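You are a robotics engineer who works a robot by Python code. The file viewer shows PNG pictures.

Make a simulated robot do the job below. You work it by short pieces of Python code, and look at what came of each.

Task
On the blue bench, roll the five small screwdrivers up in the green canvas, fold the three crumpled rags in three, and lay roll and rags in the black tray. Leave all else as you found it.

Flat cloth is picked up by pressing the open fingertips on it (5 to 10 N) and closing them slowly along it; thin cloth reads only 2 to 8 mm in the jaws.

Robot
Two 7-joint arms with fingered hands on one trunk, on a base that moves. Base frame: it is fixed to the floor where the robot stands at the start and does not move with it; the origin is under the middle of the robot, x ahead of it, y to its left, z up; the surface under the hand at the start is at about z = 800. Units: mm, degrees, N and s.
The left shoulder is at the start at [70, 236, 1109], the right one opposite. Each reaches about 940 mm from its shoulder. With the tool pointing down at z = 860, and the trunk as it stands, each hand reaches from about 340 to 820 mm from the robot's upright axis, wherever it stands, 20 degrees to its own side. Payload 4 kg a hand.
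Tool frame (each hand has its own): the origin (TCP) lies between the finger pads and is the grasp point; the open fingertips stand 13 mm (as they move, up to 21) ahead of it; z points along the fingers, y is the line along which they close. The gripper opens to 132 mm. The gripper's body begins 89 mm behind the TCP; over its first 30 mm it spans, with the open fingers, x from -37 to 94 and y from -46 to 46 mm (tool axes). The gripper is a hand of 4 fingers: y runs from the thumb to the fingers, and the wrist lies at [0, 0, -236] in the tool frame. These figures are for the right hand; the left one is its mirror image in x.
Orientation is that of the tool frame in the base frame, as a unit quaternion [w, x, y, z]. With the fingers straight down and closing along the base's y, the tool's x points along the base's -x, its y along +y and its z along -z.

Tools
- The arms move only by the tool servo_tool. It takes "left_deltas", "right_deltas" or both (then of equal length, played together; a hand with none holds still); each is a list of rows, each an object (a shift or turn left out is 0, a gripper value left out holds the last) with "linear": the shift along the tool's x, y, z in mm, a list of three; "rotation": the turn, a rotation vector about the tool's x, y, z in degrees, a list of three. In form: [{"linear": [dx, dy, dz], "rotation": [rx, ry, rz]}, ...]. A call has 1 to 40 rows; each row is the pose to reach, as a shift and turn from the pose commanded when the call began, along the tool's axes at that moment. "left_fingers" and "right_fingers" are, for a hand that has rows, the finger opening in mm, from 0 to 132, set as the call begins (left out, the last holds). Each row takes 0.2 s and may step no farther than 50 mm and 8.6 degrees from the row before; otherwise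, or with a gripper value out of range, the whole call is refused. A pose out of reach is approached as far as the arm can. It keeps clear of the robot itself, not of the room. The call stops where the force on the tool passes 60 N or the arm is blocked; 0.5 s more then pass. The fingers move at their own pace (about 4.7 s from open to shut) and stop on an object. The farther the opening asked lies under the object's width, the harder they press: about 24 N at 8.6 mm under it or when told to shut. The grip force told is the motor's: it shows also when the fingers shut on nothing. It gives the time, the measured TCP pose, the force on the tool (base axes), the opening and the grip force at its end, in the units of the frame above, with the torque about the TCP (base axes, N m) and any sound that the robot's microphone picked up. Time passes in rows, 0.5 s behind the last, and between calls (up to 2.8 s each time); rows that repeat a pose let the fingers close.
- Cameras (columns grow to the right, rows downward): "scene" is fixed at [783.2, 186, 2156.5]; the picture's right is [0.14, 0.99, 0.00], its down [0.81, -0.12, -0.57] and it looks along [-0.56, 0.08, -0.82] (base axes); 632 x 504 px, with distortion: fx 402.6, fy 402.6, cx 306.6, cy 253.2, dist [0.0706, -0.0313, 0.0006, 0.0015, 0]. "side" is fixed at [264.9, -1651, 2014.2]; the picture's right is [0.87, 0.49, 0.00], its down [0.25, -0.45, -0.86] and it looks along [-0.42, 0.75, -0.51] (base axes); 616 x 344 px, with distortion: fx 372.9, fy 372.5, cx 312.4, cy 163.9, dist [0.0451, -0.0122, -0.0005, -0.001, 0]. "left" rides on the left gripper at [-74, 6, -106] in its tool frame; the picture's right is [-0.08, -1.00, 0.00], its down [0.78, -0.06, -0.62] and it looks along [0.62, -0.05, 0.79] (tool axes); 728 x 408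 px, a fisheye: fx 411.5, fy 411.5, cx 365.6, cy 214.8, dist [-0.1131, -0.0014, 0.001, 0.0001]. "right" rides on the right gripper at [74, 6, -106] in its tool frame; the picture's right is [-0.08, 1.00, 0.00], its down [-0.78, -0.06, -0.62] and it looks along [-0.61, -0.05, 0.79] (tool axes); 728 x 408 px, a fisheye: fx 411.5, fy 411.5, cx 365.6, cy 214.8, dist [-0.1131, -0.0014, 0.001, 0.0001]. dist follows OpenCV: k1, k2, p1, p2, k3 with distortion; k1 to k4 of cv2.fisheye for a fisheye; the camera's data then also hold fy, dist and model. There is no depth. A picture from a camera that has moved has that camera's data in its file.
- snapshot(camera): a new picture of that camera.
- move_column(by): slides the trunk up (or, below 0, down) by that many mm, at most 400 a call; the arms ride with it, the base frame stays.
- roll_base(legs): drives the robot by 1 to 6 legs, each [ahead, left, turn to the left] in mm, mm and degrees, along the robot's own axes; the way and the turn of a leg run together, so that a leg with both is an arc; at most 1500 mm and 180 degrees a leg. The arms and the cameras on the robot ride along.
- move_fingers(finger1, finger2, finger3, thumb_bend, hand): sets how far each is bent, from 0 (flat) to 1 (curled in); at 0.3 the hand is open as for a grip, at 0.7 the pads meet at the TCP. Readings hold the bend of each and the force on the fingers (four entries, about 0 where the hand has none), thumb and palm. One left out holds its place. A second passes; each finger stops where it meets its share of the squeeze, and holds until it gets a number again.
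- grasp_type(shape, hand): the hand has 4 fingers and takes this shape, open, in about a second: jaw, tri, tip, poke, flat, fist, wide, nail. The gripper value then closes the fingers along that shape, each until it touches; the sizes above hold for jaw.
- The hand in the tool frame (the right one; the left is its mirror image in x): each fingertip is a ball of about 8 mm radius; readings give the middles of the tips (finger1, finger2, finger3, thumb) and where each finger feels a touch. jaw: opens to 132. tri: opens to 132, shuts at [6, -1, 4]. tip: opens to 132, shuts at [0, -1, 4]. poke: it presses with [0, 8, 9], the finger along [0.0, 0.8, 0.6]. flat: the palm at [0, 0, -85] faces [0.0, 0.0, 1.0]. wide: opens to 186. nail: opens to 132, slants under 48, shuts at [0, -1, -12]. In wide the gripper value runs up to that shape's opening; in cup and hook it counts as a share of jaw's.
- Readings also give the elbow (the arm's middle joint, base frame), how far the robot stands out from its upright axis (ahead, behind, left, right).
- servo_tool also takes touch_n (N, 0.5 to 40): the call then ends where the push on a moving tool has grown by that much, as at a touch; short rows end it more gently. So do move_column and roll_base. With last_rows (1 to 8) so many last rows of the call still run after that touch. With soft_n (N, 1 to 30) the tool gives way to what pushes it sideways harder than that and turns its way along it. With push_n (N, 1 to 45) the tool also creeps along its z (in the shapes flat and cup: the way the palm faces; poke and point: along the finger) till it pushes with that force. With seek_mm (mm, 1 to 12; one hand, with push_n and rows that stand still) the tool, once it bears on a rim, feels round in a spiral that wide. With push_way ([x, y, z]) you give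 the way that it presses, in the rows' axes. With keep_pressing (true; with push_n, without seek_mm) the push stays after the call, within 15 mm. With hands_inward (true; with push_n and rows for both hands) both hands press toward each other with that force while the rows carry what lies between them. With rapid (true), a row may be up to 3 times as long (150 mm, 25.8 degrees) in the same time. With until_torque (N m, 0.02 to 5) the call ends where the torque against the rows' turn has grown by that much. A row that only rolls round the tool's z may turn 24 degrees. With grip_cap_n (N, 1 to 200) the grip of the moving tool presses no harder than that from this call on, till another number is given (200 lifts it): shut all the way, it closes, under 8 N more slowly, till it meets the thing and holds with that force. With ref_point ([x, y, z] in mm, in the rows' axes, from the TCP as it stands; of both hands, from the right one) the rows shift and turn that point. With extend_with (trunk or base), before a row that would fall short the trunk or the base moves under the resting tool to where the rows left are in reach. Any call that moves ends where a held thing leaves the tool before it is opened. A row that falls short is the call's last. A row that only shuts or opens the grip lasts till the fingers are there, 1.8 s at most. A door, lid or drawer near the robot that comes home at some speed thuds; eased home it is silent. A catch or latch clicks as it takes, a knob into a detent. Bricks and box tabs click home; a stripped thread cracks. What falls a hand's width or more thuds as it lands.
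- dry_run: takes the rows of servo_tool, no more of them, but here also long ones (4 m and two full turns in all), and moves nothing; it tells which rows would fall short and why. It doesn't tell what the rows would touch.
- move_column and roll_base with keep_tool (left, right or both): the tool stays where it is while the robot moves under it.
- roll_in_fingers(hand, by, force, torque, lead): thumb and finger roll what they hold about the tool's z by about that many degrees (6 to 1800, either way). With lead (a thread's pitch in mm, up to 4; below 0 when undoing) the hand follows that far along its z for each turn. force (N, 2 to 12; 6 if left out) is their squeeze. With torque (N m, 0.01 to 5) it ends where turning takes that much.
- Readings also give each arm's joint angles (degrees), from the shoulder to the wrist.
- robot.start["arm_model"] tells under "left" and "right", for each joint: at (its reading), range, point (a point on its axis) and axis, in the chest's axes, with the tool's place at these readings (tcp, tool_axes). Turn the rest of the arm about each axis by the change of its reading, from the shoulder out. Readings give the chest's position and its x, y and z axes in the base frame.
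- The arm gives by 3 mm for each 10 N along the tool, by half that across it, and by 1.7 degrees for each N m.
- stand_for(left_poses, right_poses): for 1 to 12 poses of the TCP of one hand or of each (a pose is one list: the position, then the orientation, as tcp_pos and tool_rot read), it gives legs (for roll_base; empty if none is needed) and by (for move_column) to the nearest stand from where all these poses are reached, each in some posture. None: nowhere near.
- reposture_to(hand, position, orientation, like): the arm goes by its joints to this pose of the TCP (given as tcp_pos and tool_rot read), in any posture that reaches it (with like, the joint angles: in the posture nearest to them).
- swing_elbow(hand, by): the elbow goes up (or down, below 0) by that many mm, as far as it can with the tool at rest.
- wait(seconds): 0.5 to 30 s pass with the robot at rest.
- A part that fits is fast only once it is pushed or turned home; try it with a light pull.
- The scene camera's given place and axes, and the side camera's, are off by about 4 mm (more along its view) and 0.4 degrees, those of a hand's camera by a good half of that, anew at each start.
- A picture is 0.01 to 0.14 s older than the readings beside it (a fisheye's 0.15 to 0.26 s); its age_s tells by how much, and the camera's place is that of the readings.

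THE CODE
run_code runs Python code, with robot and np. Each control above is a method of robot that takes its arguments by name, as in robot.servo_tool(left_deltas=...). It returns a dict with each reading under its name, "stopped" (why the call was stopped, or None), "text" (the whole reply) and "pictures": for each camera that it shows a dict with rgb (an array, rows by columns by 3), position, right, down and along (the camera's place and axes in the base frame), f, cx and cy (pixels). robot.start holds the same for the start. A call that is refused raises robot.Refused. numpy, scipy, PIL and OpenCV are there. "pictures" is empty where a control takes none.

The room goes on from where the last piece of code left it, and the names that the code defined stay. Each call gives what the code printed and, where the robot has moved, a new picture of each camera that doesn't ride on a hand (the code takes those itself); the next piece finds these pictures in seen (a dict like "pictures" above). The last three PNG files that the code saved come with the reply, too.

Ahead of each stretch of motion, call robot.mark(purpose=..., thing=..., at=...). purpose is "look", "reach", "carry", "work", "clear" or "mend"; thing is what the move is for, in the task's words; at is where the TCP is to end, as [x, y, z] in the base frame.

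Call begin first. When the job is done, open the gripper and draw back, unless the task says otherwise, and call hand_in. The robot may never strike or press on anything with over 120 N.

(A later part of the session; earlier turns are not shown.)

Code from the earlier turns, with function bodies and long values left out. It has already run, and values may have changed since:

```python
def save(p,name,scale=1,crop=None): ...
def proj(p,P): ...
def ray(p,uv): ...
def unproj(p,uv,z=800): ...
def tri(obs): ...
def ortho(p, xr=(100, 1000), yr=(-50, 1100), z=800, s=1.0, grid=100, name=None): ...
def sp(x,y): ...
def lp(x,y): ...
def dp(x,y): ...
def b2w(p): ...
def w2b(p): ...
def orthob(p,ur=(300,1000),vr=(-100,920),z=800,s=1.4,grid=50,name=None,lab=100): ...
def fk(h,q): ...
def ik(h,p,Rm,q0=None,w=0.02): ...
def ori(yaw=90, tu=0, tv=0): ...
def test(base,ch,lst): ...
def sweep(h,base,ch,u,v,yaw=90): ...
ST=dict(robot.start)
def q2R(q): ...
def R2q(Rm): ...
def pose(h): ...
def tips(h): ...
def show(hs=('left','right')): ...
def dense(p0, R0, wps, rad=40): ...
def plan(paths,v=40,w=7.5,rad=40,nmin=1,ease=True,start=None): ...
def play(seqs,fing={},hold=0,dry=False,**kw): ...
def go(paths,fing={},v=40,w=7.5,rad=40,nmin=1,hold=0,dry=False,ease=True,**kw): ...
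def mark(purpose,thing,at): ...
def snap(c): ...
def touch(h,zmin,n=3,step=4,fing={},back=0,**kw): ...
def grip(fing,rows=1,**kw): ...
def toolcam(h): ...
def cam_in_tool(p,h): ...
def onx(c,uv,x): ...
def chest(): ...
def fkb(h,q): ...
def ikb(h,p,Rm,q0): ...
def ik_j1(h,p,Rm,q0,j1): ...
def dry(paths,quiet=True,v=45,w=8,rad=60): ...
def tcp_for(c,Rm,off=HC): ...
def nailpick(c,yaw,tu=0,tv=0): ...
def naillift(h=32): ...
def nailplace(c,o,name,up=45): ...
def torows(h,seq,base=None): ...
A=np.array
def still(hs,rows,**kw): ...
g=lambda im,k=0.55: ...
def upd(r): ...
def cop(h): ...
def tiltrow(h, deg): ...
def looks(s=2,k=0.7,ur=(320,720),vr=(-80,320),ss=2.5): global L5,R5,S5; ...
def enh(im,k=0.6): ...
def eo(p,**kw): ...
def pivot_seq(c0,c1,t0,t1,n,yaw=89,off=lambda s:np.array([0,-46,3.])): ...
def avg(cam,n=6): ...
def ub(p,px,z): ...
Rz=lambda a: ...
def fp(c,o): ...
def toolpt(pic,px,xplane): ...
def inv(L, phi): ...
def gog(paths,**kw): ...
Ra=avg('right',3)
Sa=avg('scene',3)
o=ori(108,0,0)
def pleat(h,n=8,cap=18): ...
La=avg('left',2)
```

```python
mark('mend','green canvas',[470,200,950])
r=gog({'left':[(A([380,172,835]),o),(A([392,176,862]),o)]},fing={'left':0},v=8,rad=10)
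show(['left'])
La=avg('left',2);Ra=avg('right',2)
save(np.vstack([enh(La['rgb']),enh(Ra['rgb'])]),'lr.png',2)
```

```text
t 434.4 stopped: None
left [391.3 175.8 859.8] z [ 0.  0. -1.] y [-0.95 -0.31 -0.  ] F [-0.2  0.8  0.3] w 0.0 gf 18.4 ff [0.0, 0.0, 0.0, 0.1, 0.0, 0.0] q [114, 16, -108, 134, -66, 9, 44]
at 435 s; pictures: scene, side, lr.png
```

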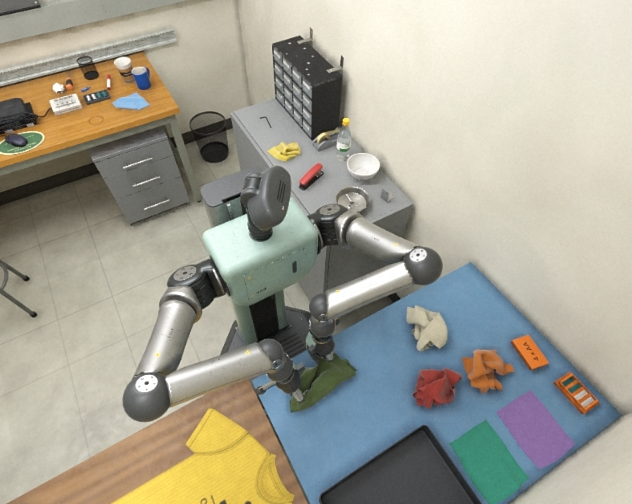

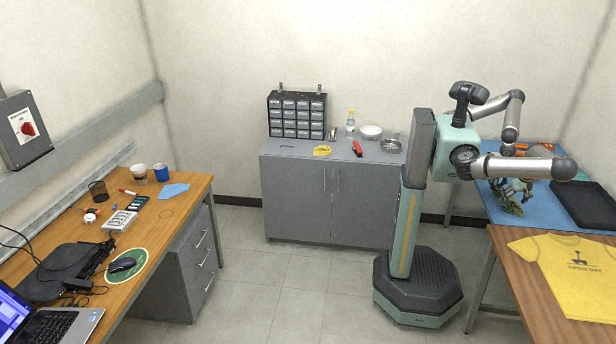

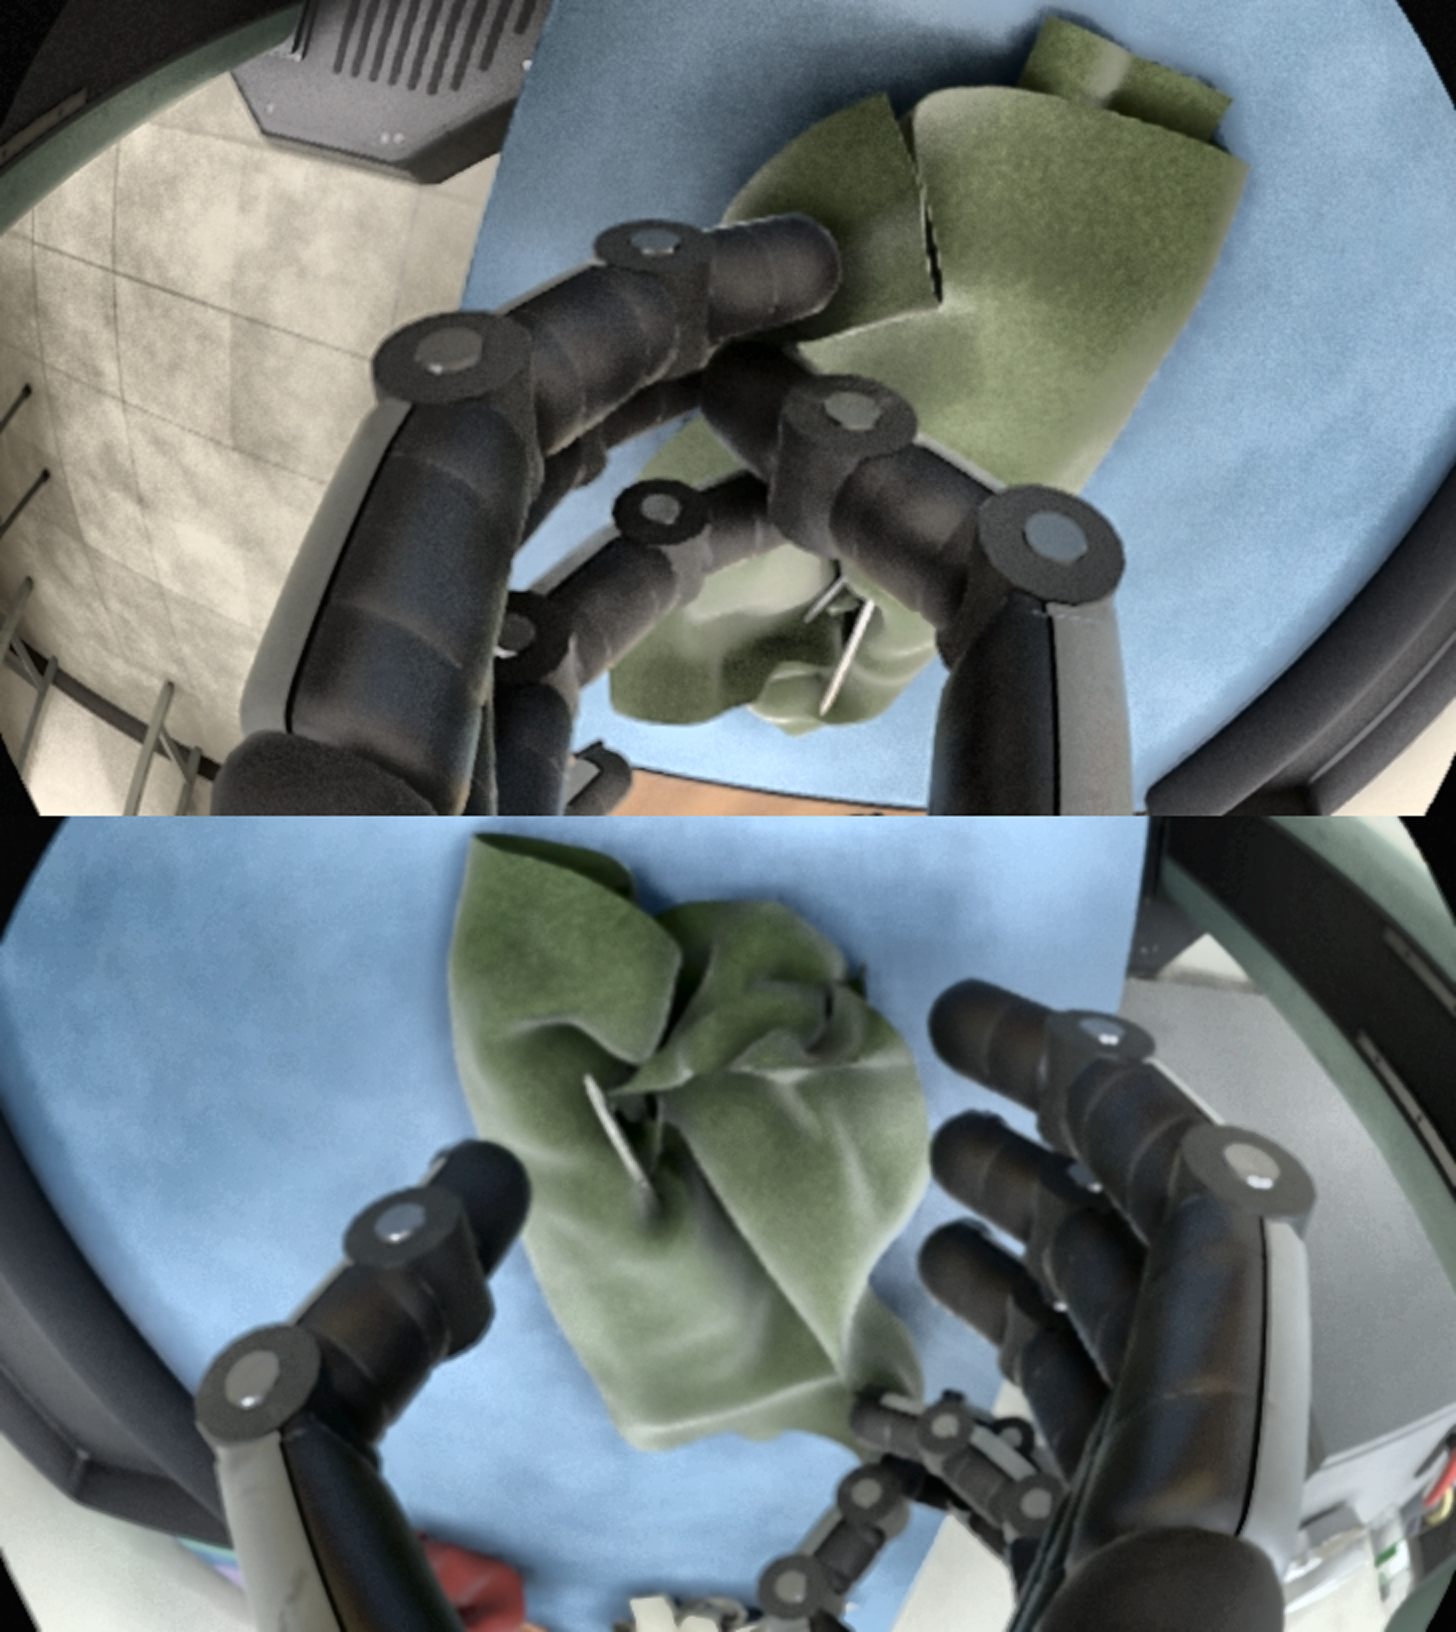

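```python
o=ori(95,0,0)
r=gog({'left':[(A([425,192,900]),ori(102,0,0)),(A([490,200,925]),o)]},fing={'left':0},v=10,rad=30)
show(['left'])
La=avg('left',2);Ra=avg('right',2);Sa=avg('scene',3);Da=avg('side',3)
save(np.vstack([enh(La['rgb']),enh(Ra['rgb'])]),'lr.png',2)
save(eo(Sa,ur=(340,600),vr=(-30,300),z=810,s=3.5,grid=20),'a.png')
save(enh(Da['rgb'][160:235,475:555]),'d.png',12)
```

```text
t 440.8 stopped: None
left [489.9 199.9 925.1] z [-0.  0. -1.] y [-1.   -0.09  0.  ] F [-0.1 -0.3  0.3] w 0.0 gf 18.0 ff [0.0, 0.0, 0.1, 0.1, 0.1, 0.0] q [122, 22, -110, 119, -69, 22, 10]
at 442 s; pictures: scene, side, lr.png, a.png, d.png
```

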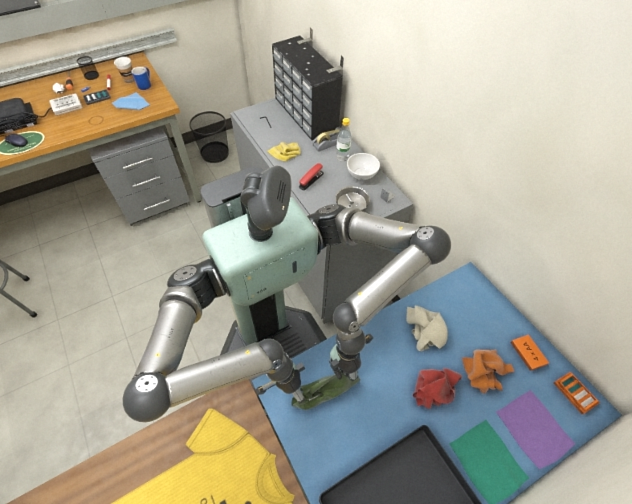

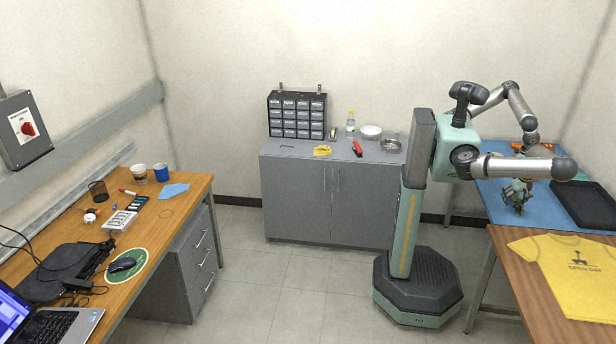

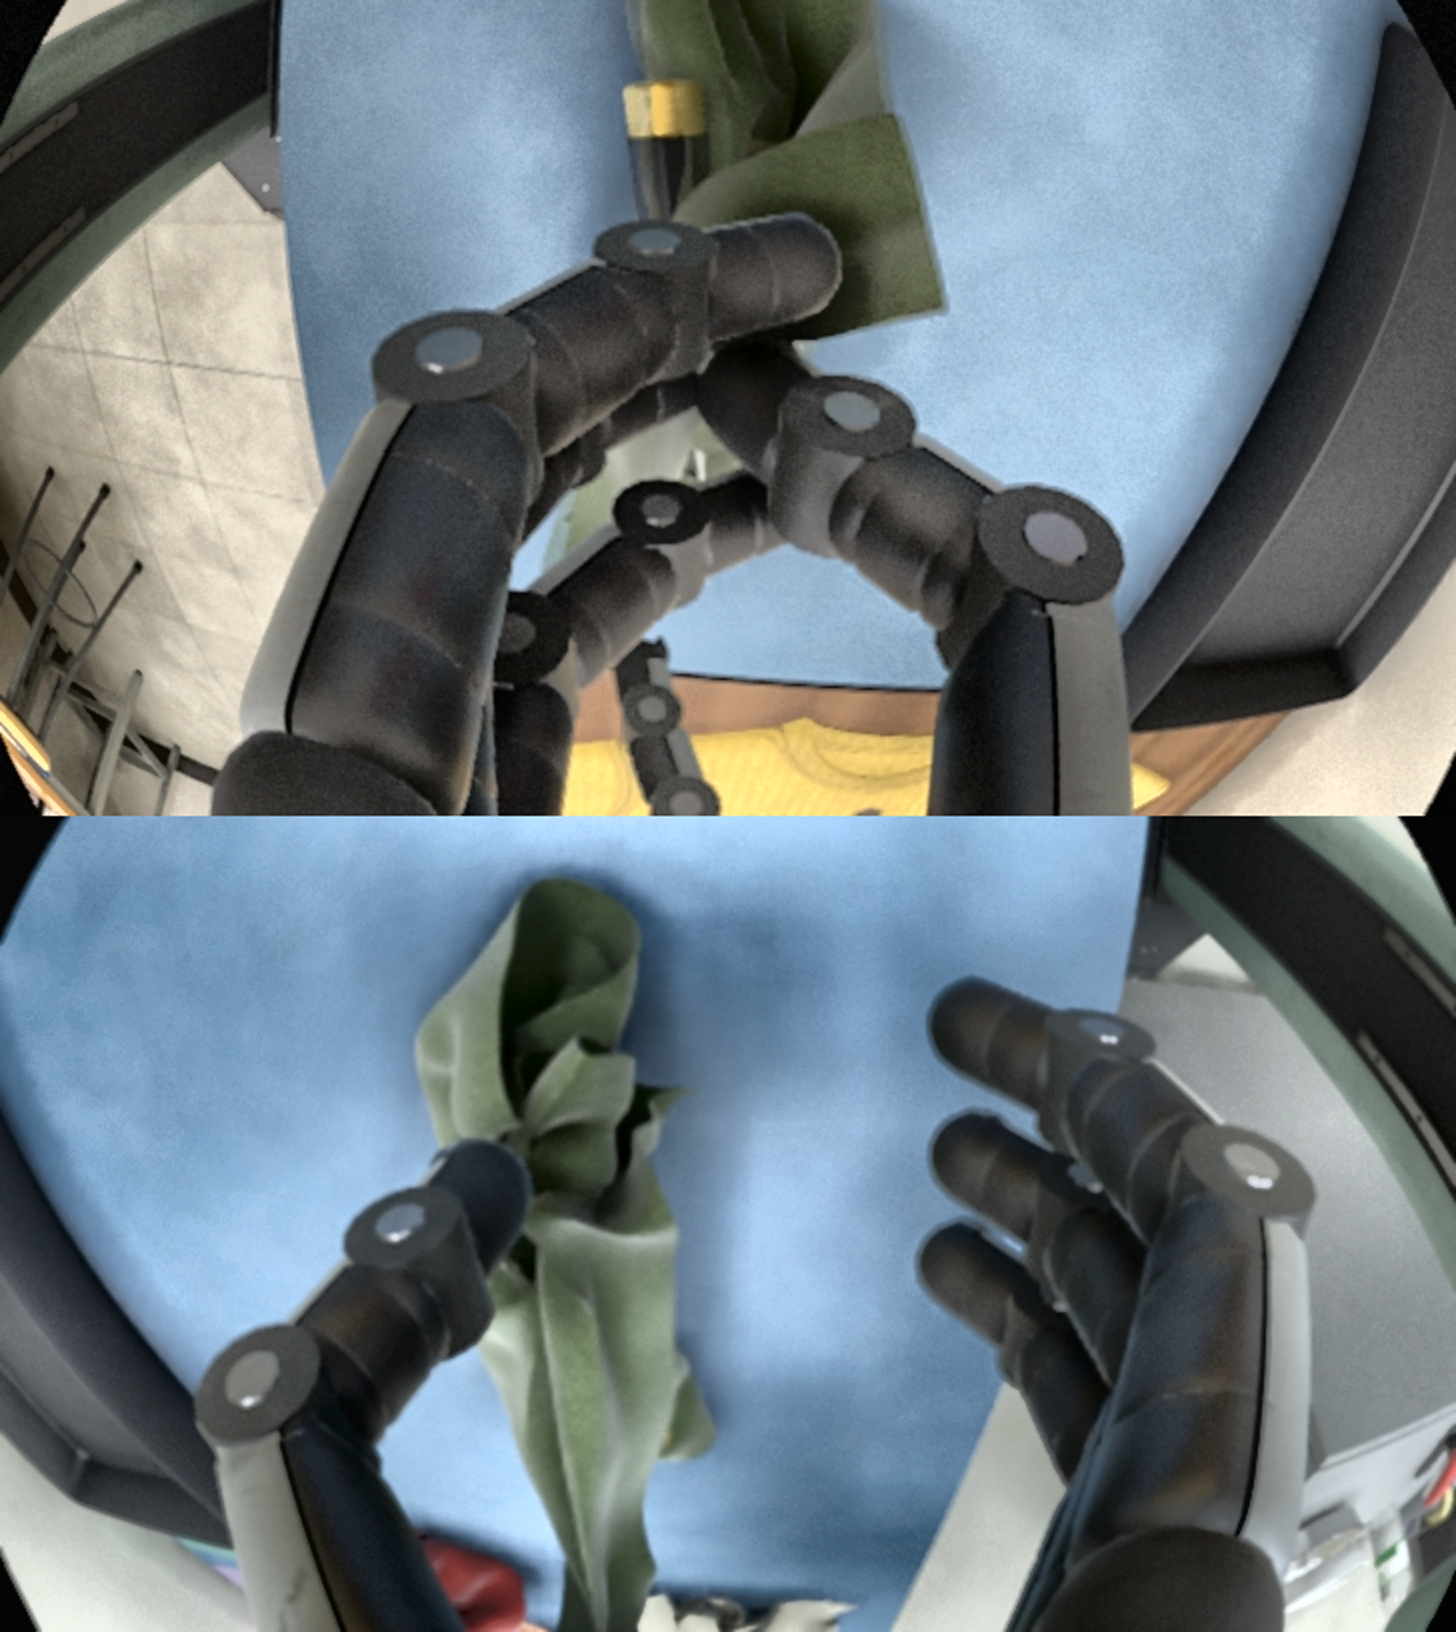

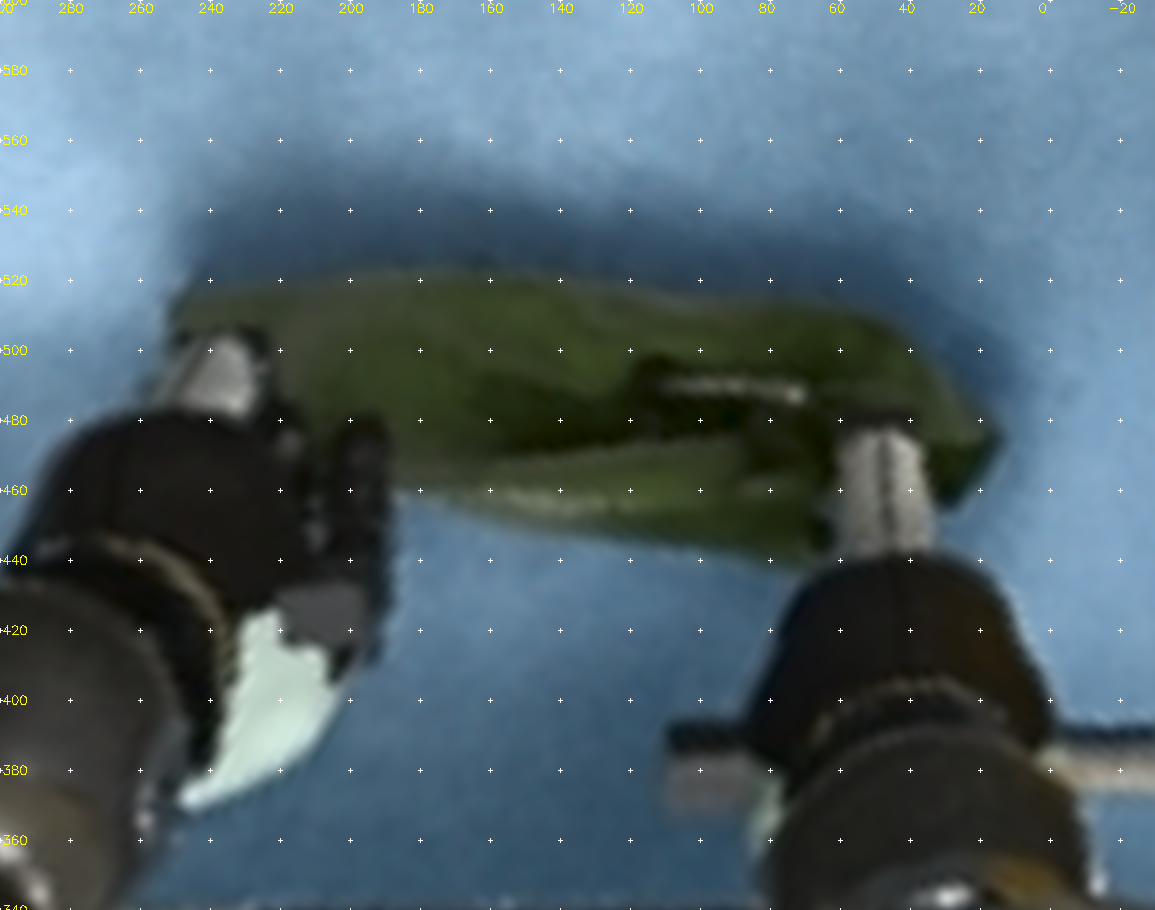

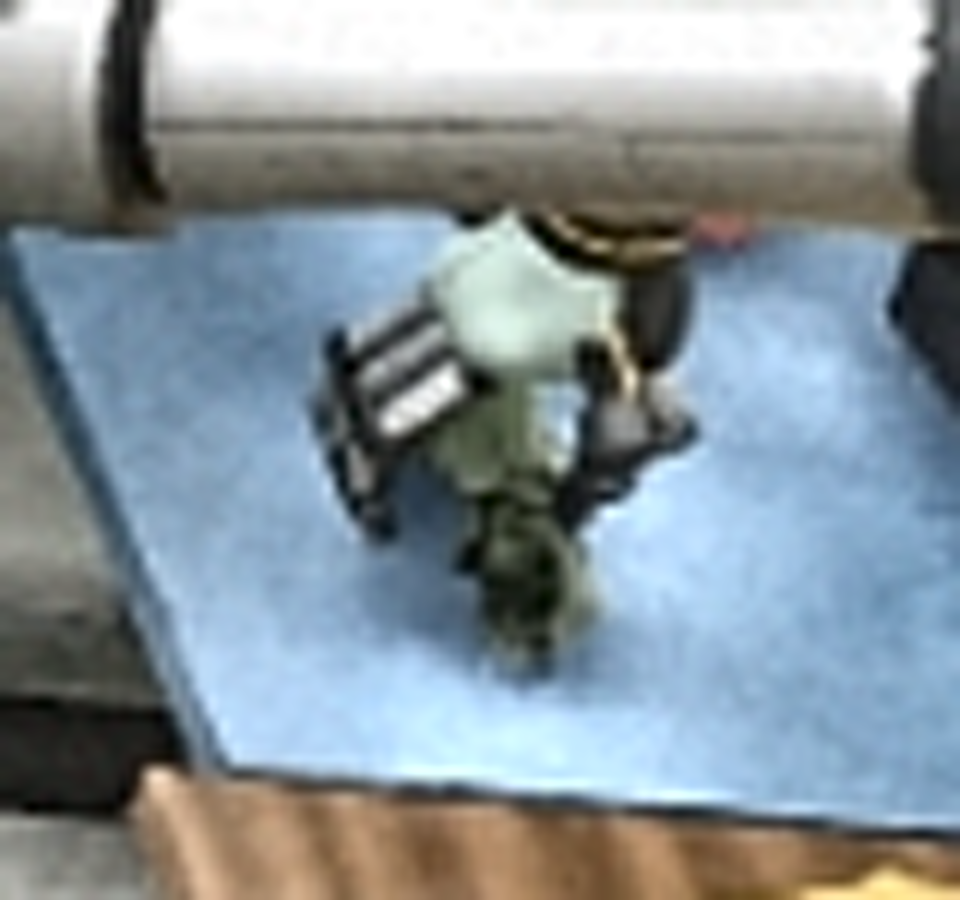

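```python
La=avg('left',3);Ra=avg('right',3)
save(La['rgb'][0:260,250:500],'l.png',5)
save(enh(Ra['rgb'][0:408,150:450]),'r.png',3.5)
```

```text
at 442 s; pictures: l.png, r.png
```

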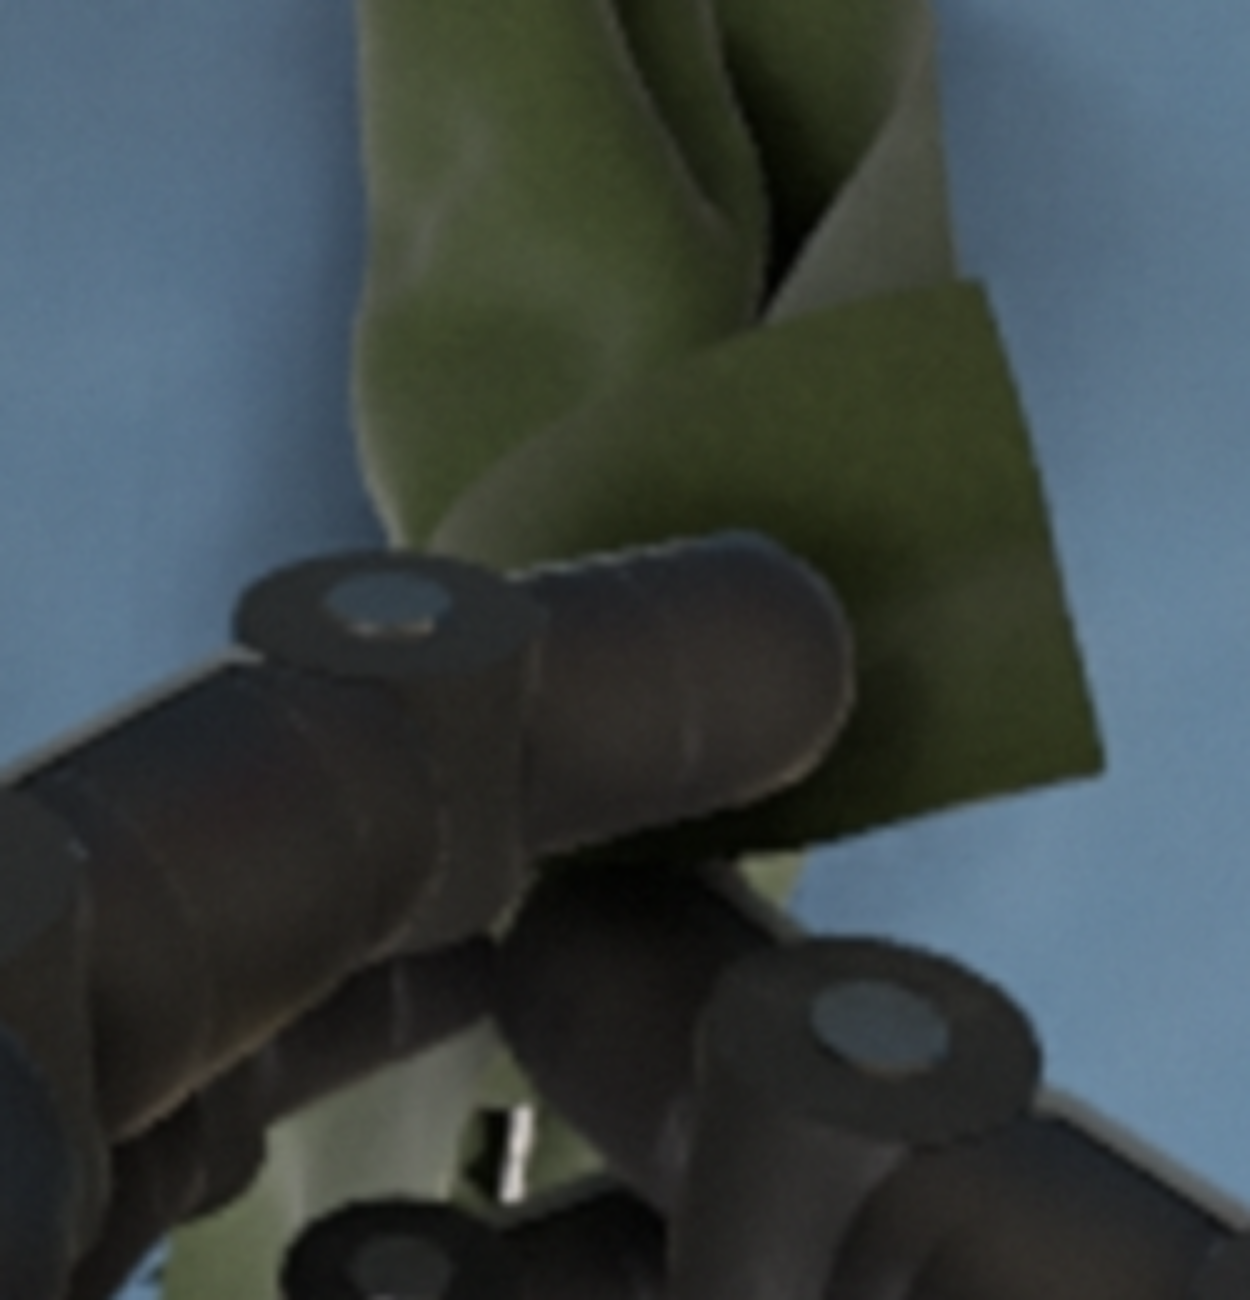

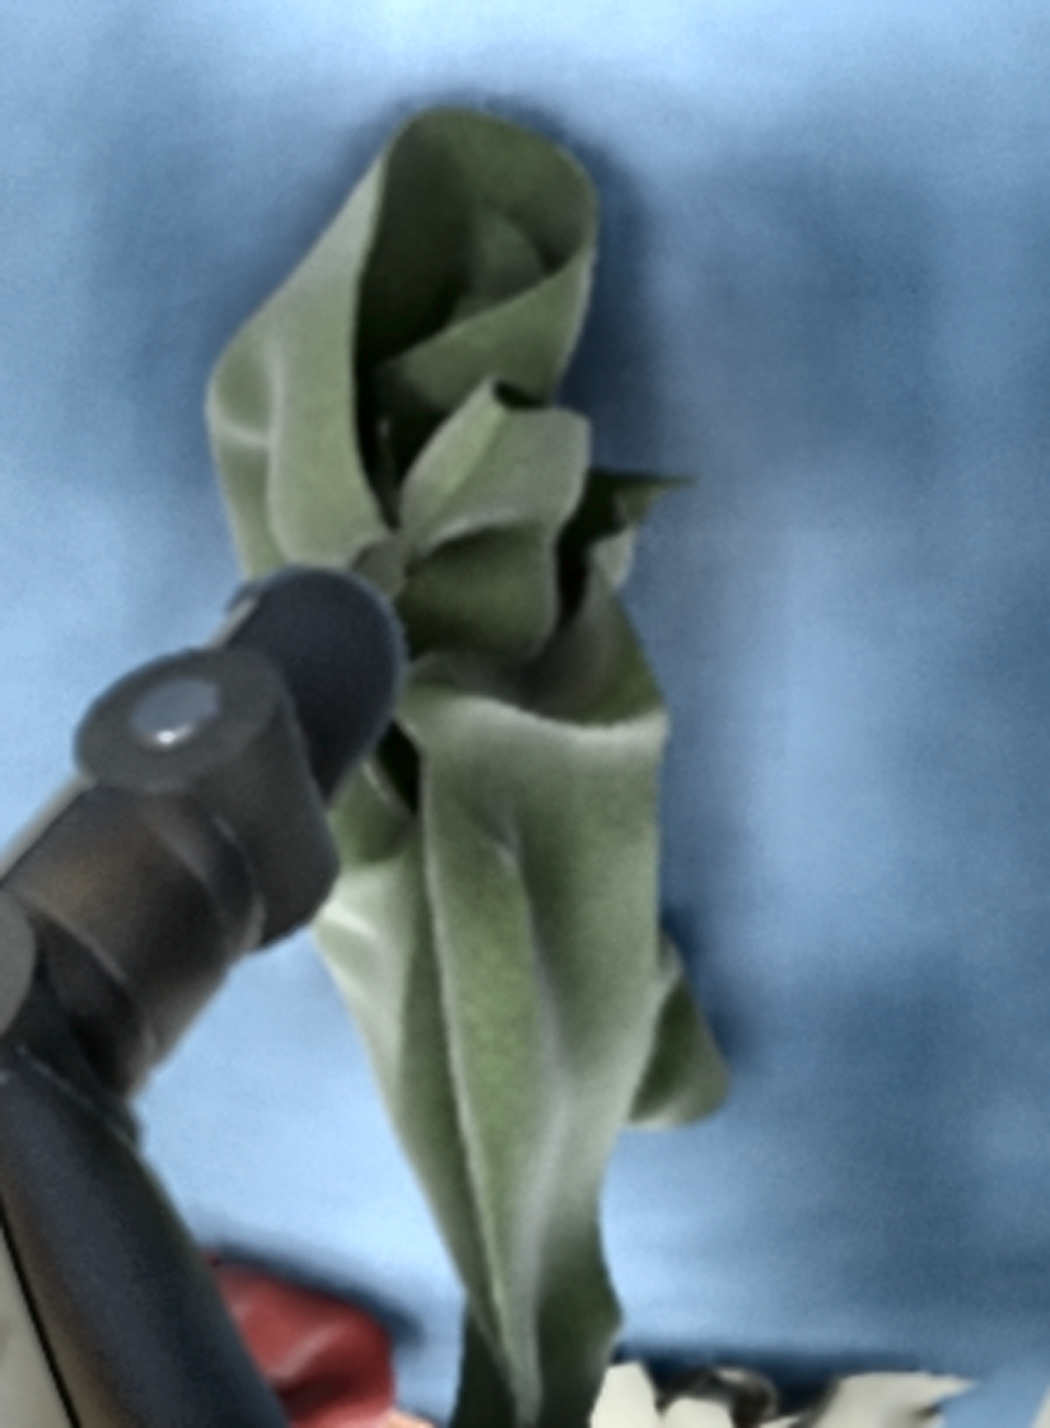

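```python
Sa=avg('scene',4);Da=avg('side',4)
save(La['rgb'],'l.png',2)
save(enh(Sa['rgb'][300:460,230:430]),'a.png',7)
save(Da['rgb'][130:344,380:616],'d.png',5)
print(ST['text'][-600:])
```

```text
ght_bend: [0.51, 0.5, 0.51, 0.5]
right_finger forces: [0.0, 0.1, 0.0, 0.0, 0.0, 0.0]
right_fingertips: [[22.2, 39.0, 6.9], [-0.2, 39.5, 4.4], [-23.3, 40.2, 6.2], [0.0, -41.9, 3.3]]
right_joint angles: [114.6, 34.9, -109.8, 132.9, -62.3, 9.8, 7.9]
right_elbow: [480.1, -113.2, 1266.0]
left joints allow a turn about the tool's z of: [190.0, -160.0]
trunk travel left (down, up): [-630.0, 310.0]
robot x, y, heading: [4.2, 142.6, 21.2]
stands out: [490.0, 290.0, 410.0, 480.0]
chest position: [10.1, 143.5, 1150.1]
chest axes: [[0.9322, 0.362, -0.0035], [-0.362, 0.9322, 0.0003], [0.0034, 0.0009, 1.0]]
at 442 s; pictures: l.png, a.png, d.png
```

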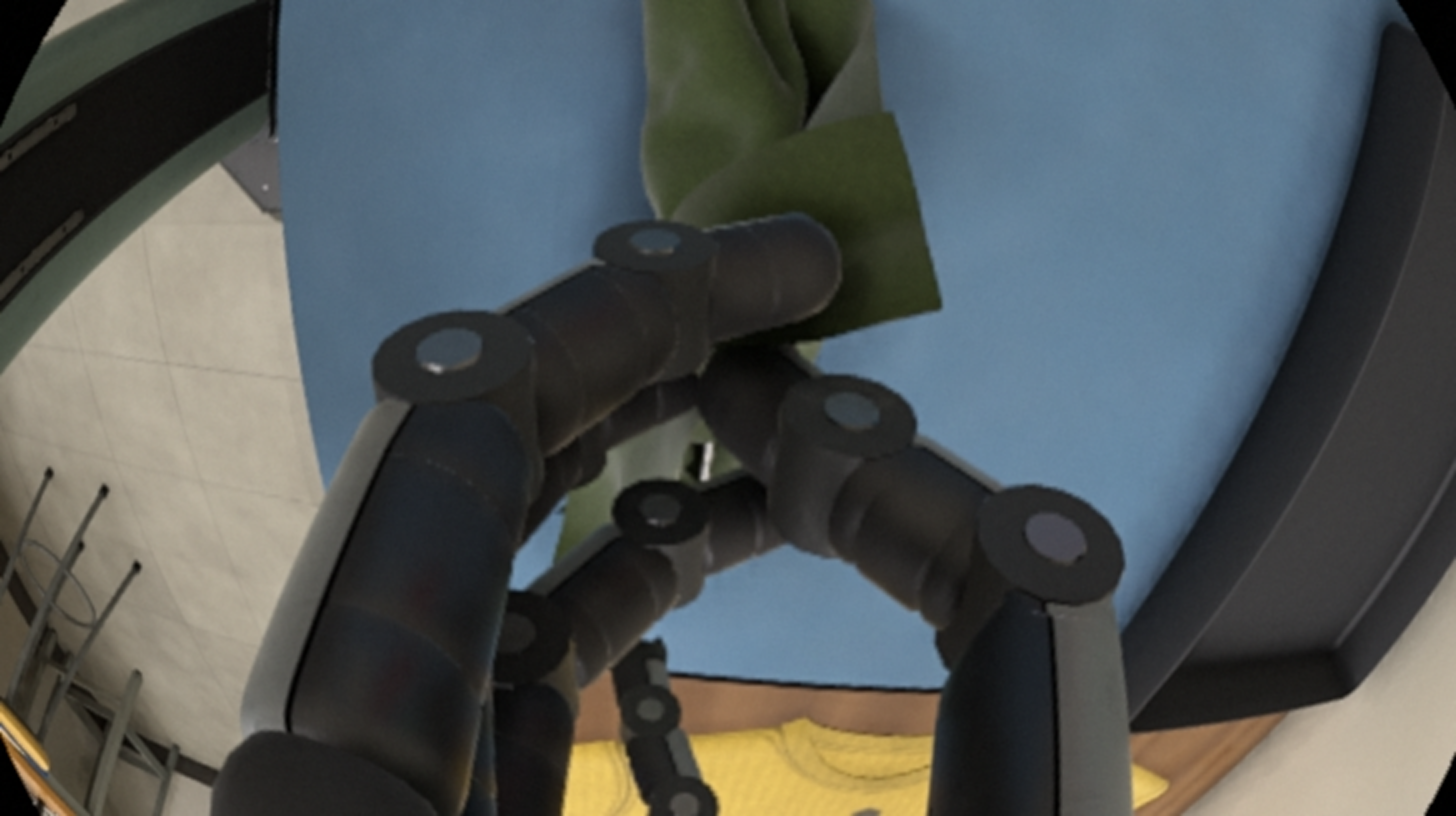

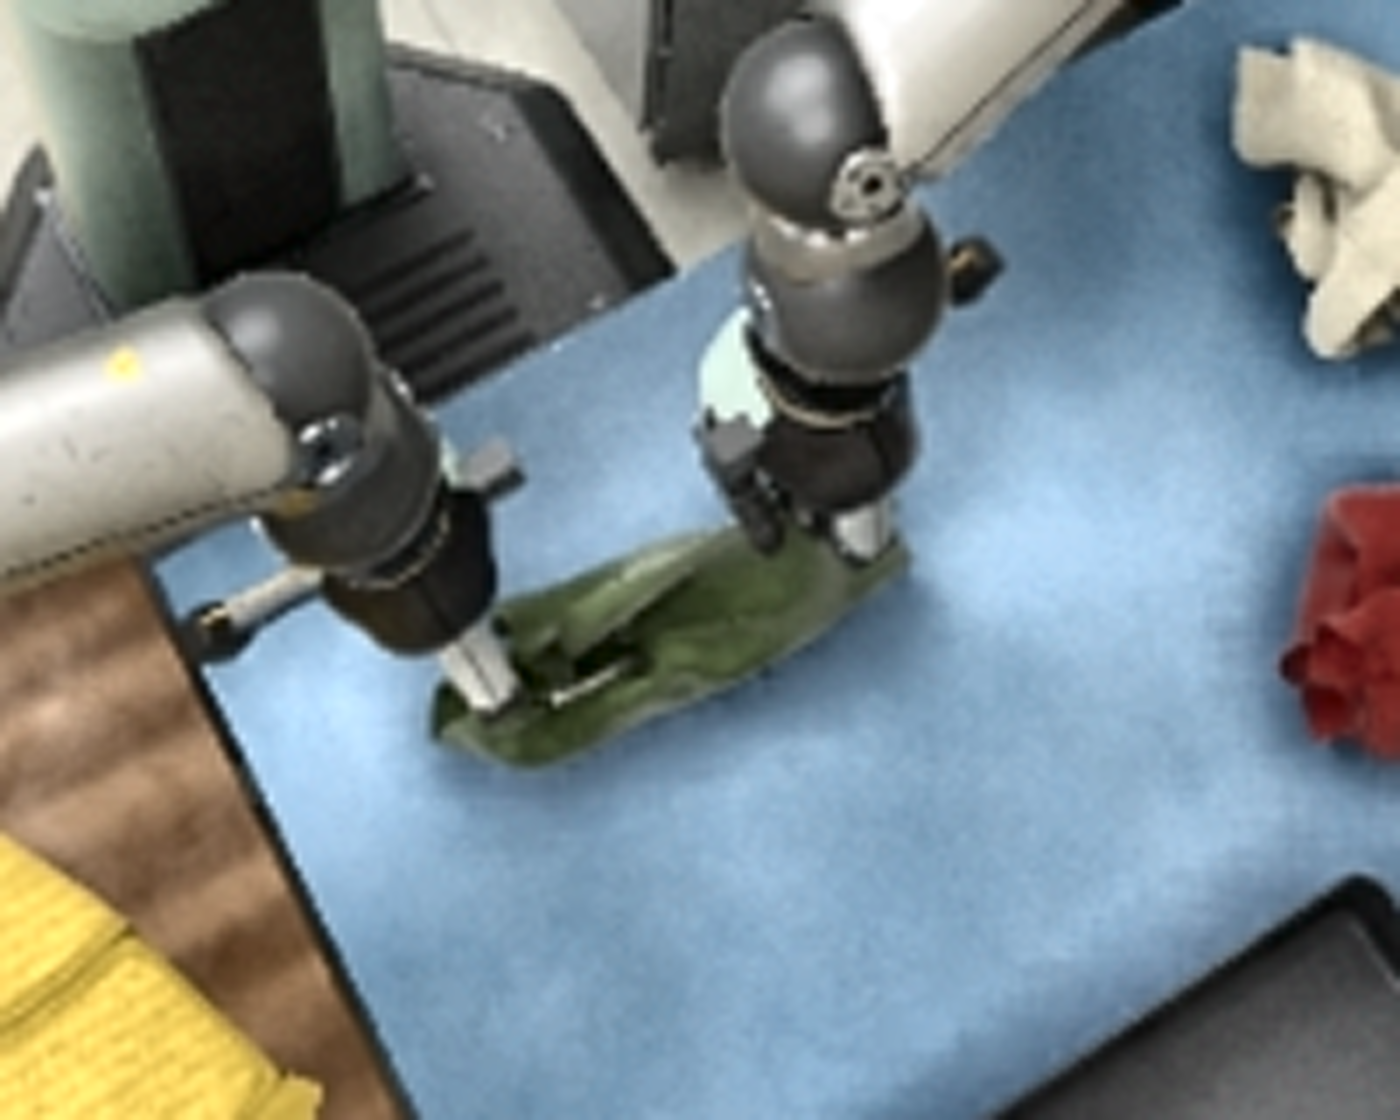

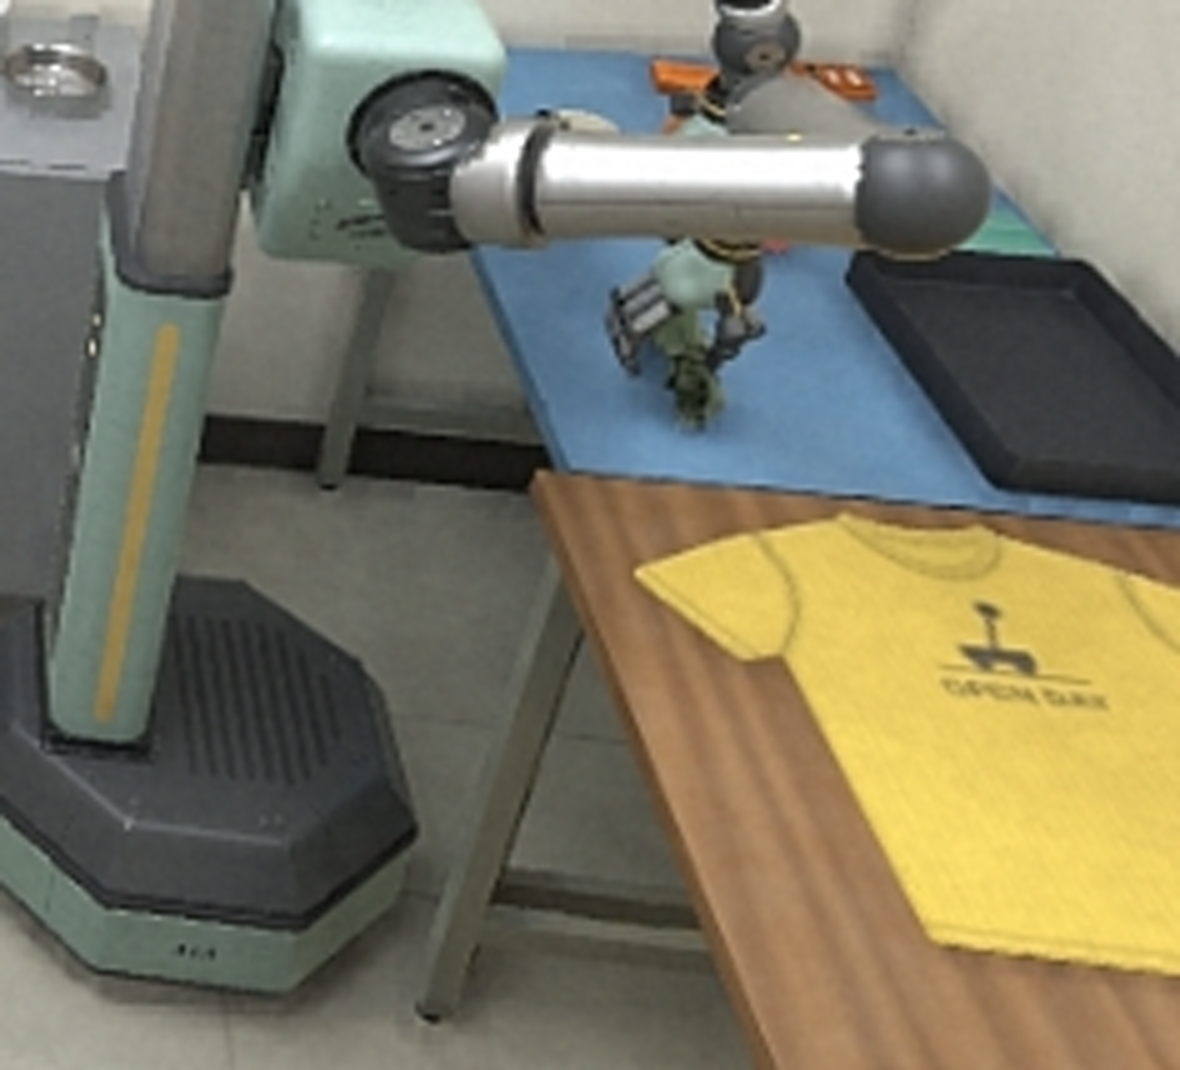

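```python
mark('mend','green canvas',[600,212,835])
r=gog({'left':[(A([545,208,905]),ori(88,0,0)),(A([585,212,865]),ori(80,0,0)),(A([598,214,835]),ori(75,0,0))]},fing={'left':0},v=10,rad=30)
show(['left'])
La=avg('left',1);Ra=avg('right',1);Sa=avg('scene',1);Da=avg('side',1)
La=avg('left',2);Ra=avg('right',2);Sa=avg('scene',3);Da=avg('side',3)
save(np.vstack([enh(La['rgb']),enh(Ra['rgb'])]),'lr.png',2)
save(eo(Sa,ur=(380,660),vr=(-30,300),z=810,s=3.5,grid=20),'a.png')
save(enh(Da['rgb'][160:235,475:555]),'d.png',12)
```

```text
t 445.2 stopped: None
left [598.1 213.1 835.2] z [-0.  0. -1.] y [-0.96  0.26  0.  ] F [-0.3 -0.2  0.9] w 0.0 gf 18.4 ff [0.1, 0.0, 0.0, 0.1, 0.1, 0.0] q [112, 16, -123, 96, -62, 18, -27]
at 445 s; pictures: scene, side, lr.png, a.png, d.png
```

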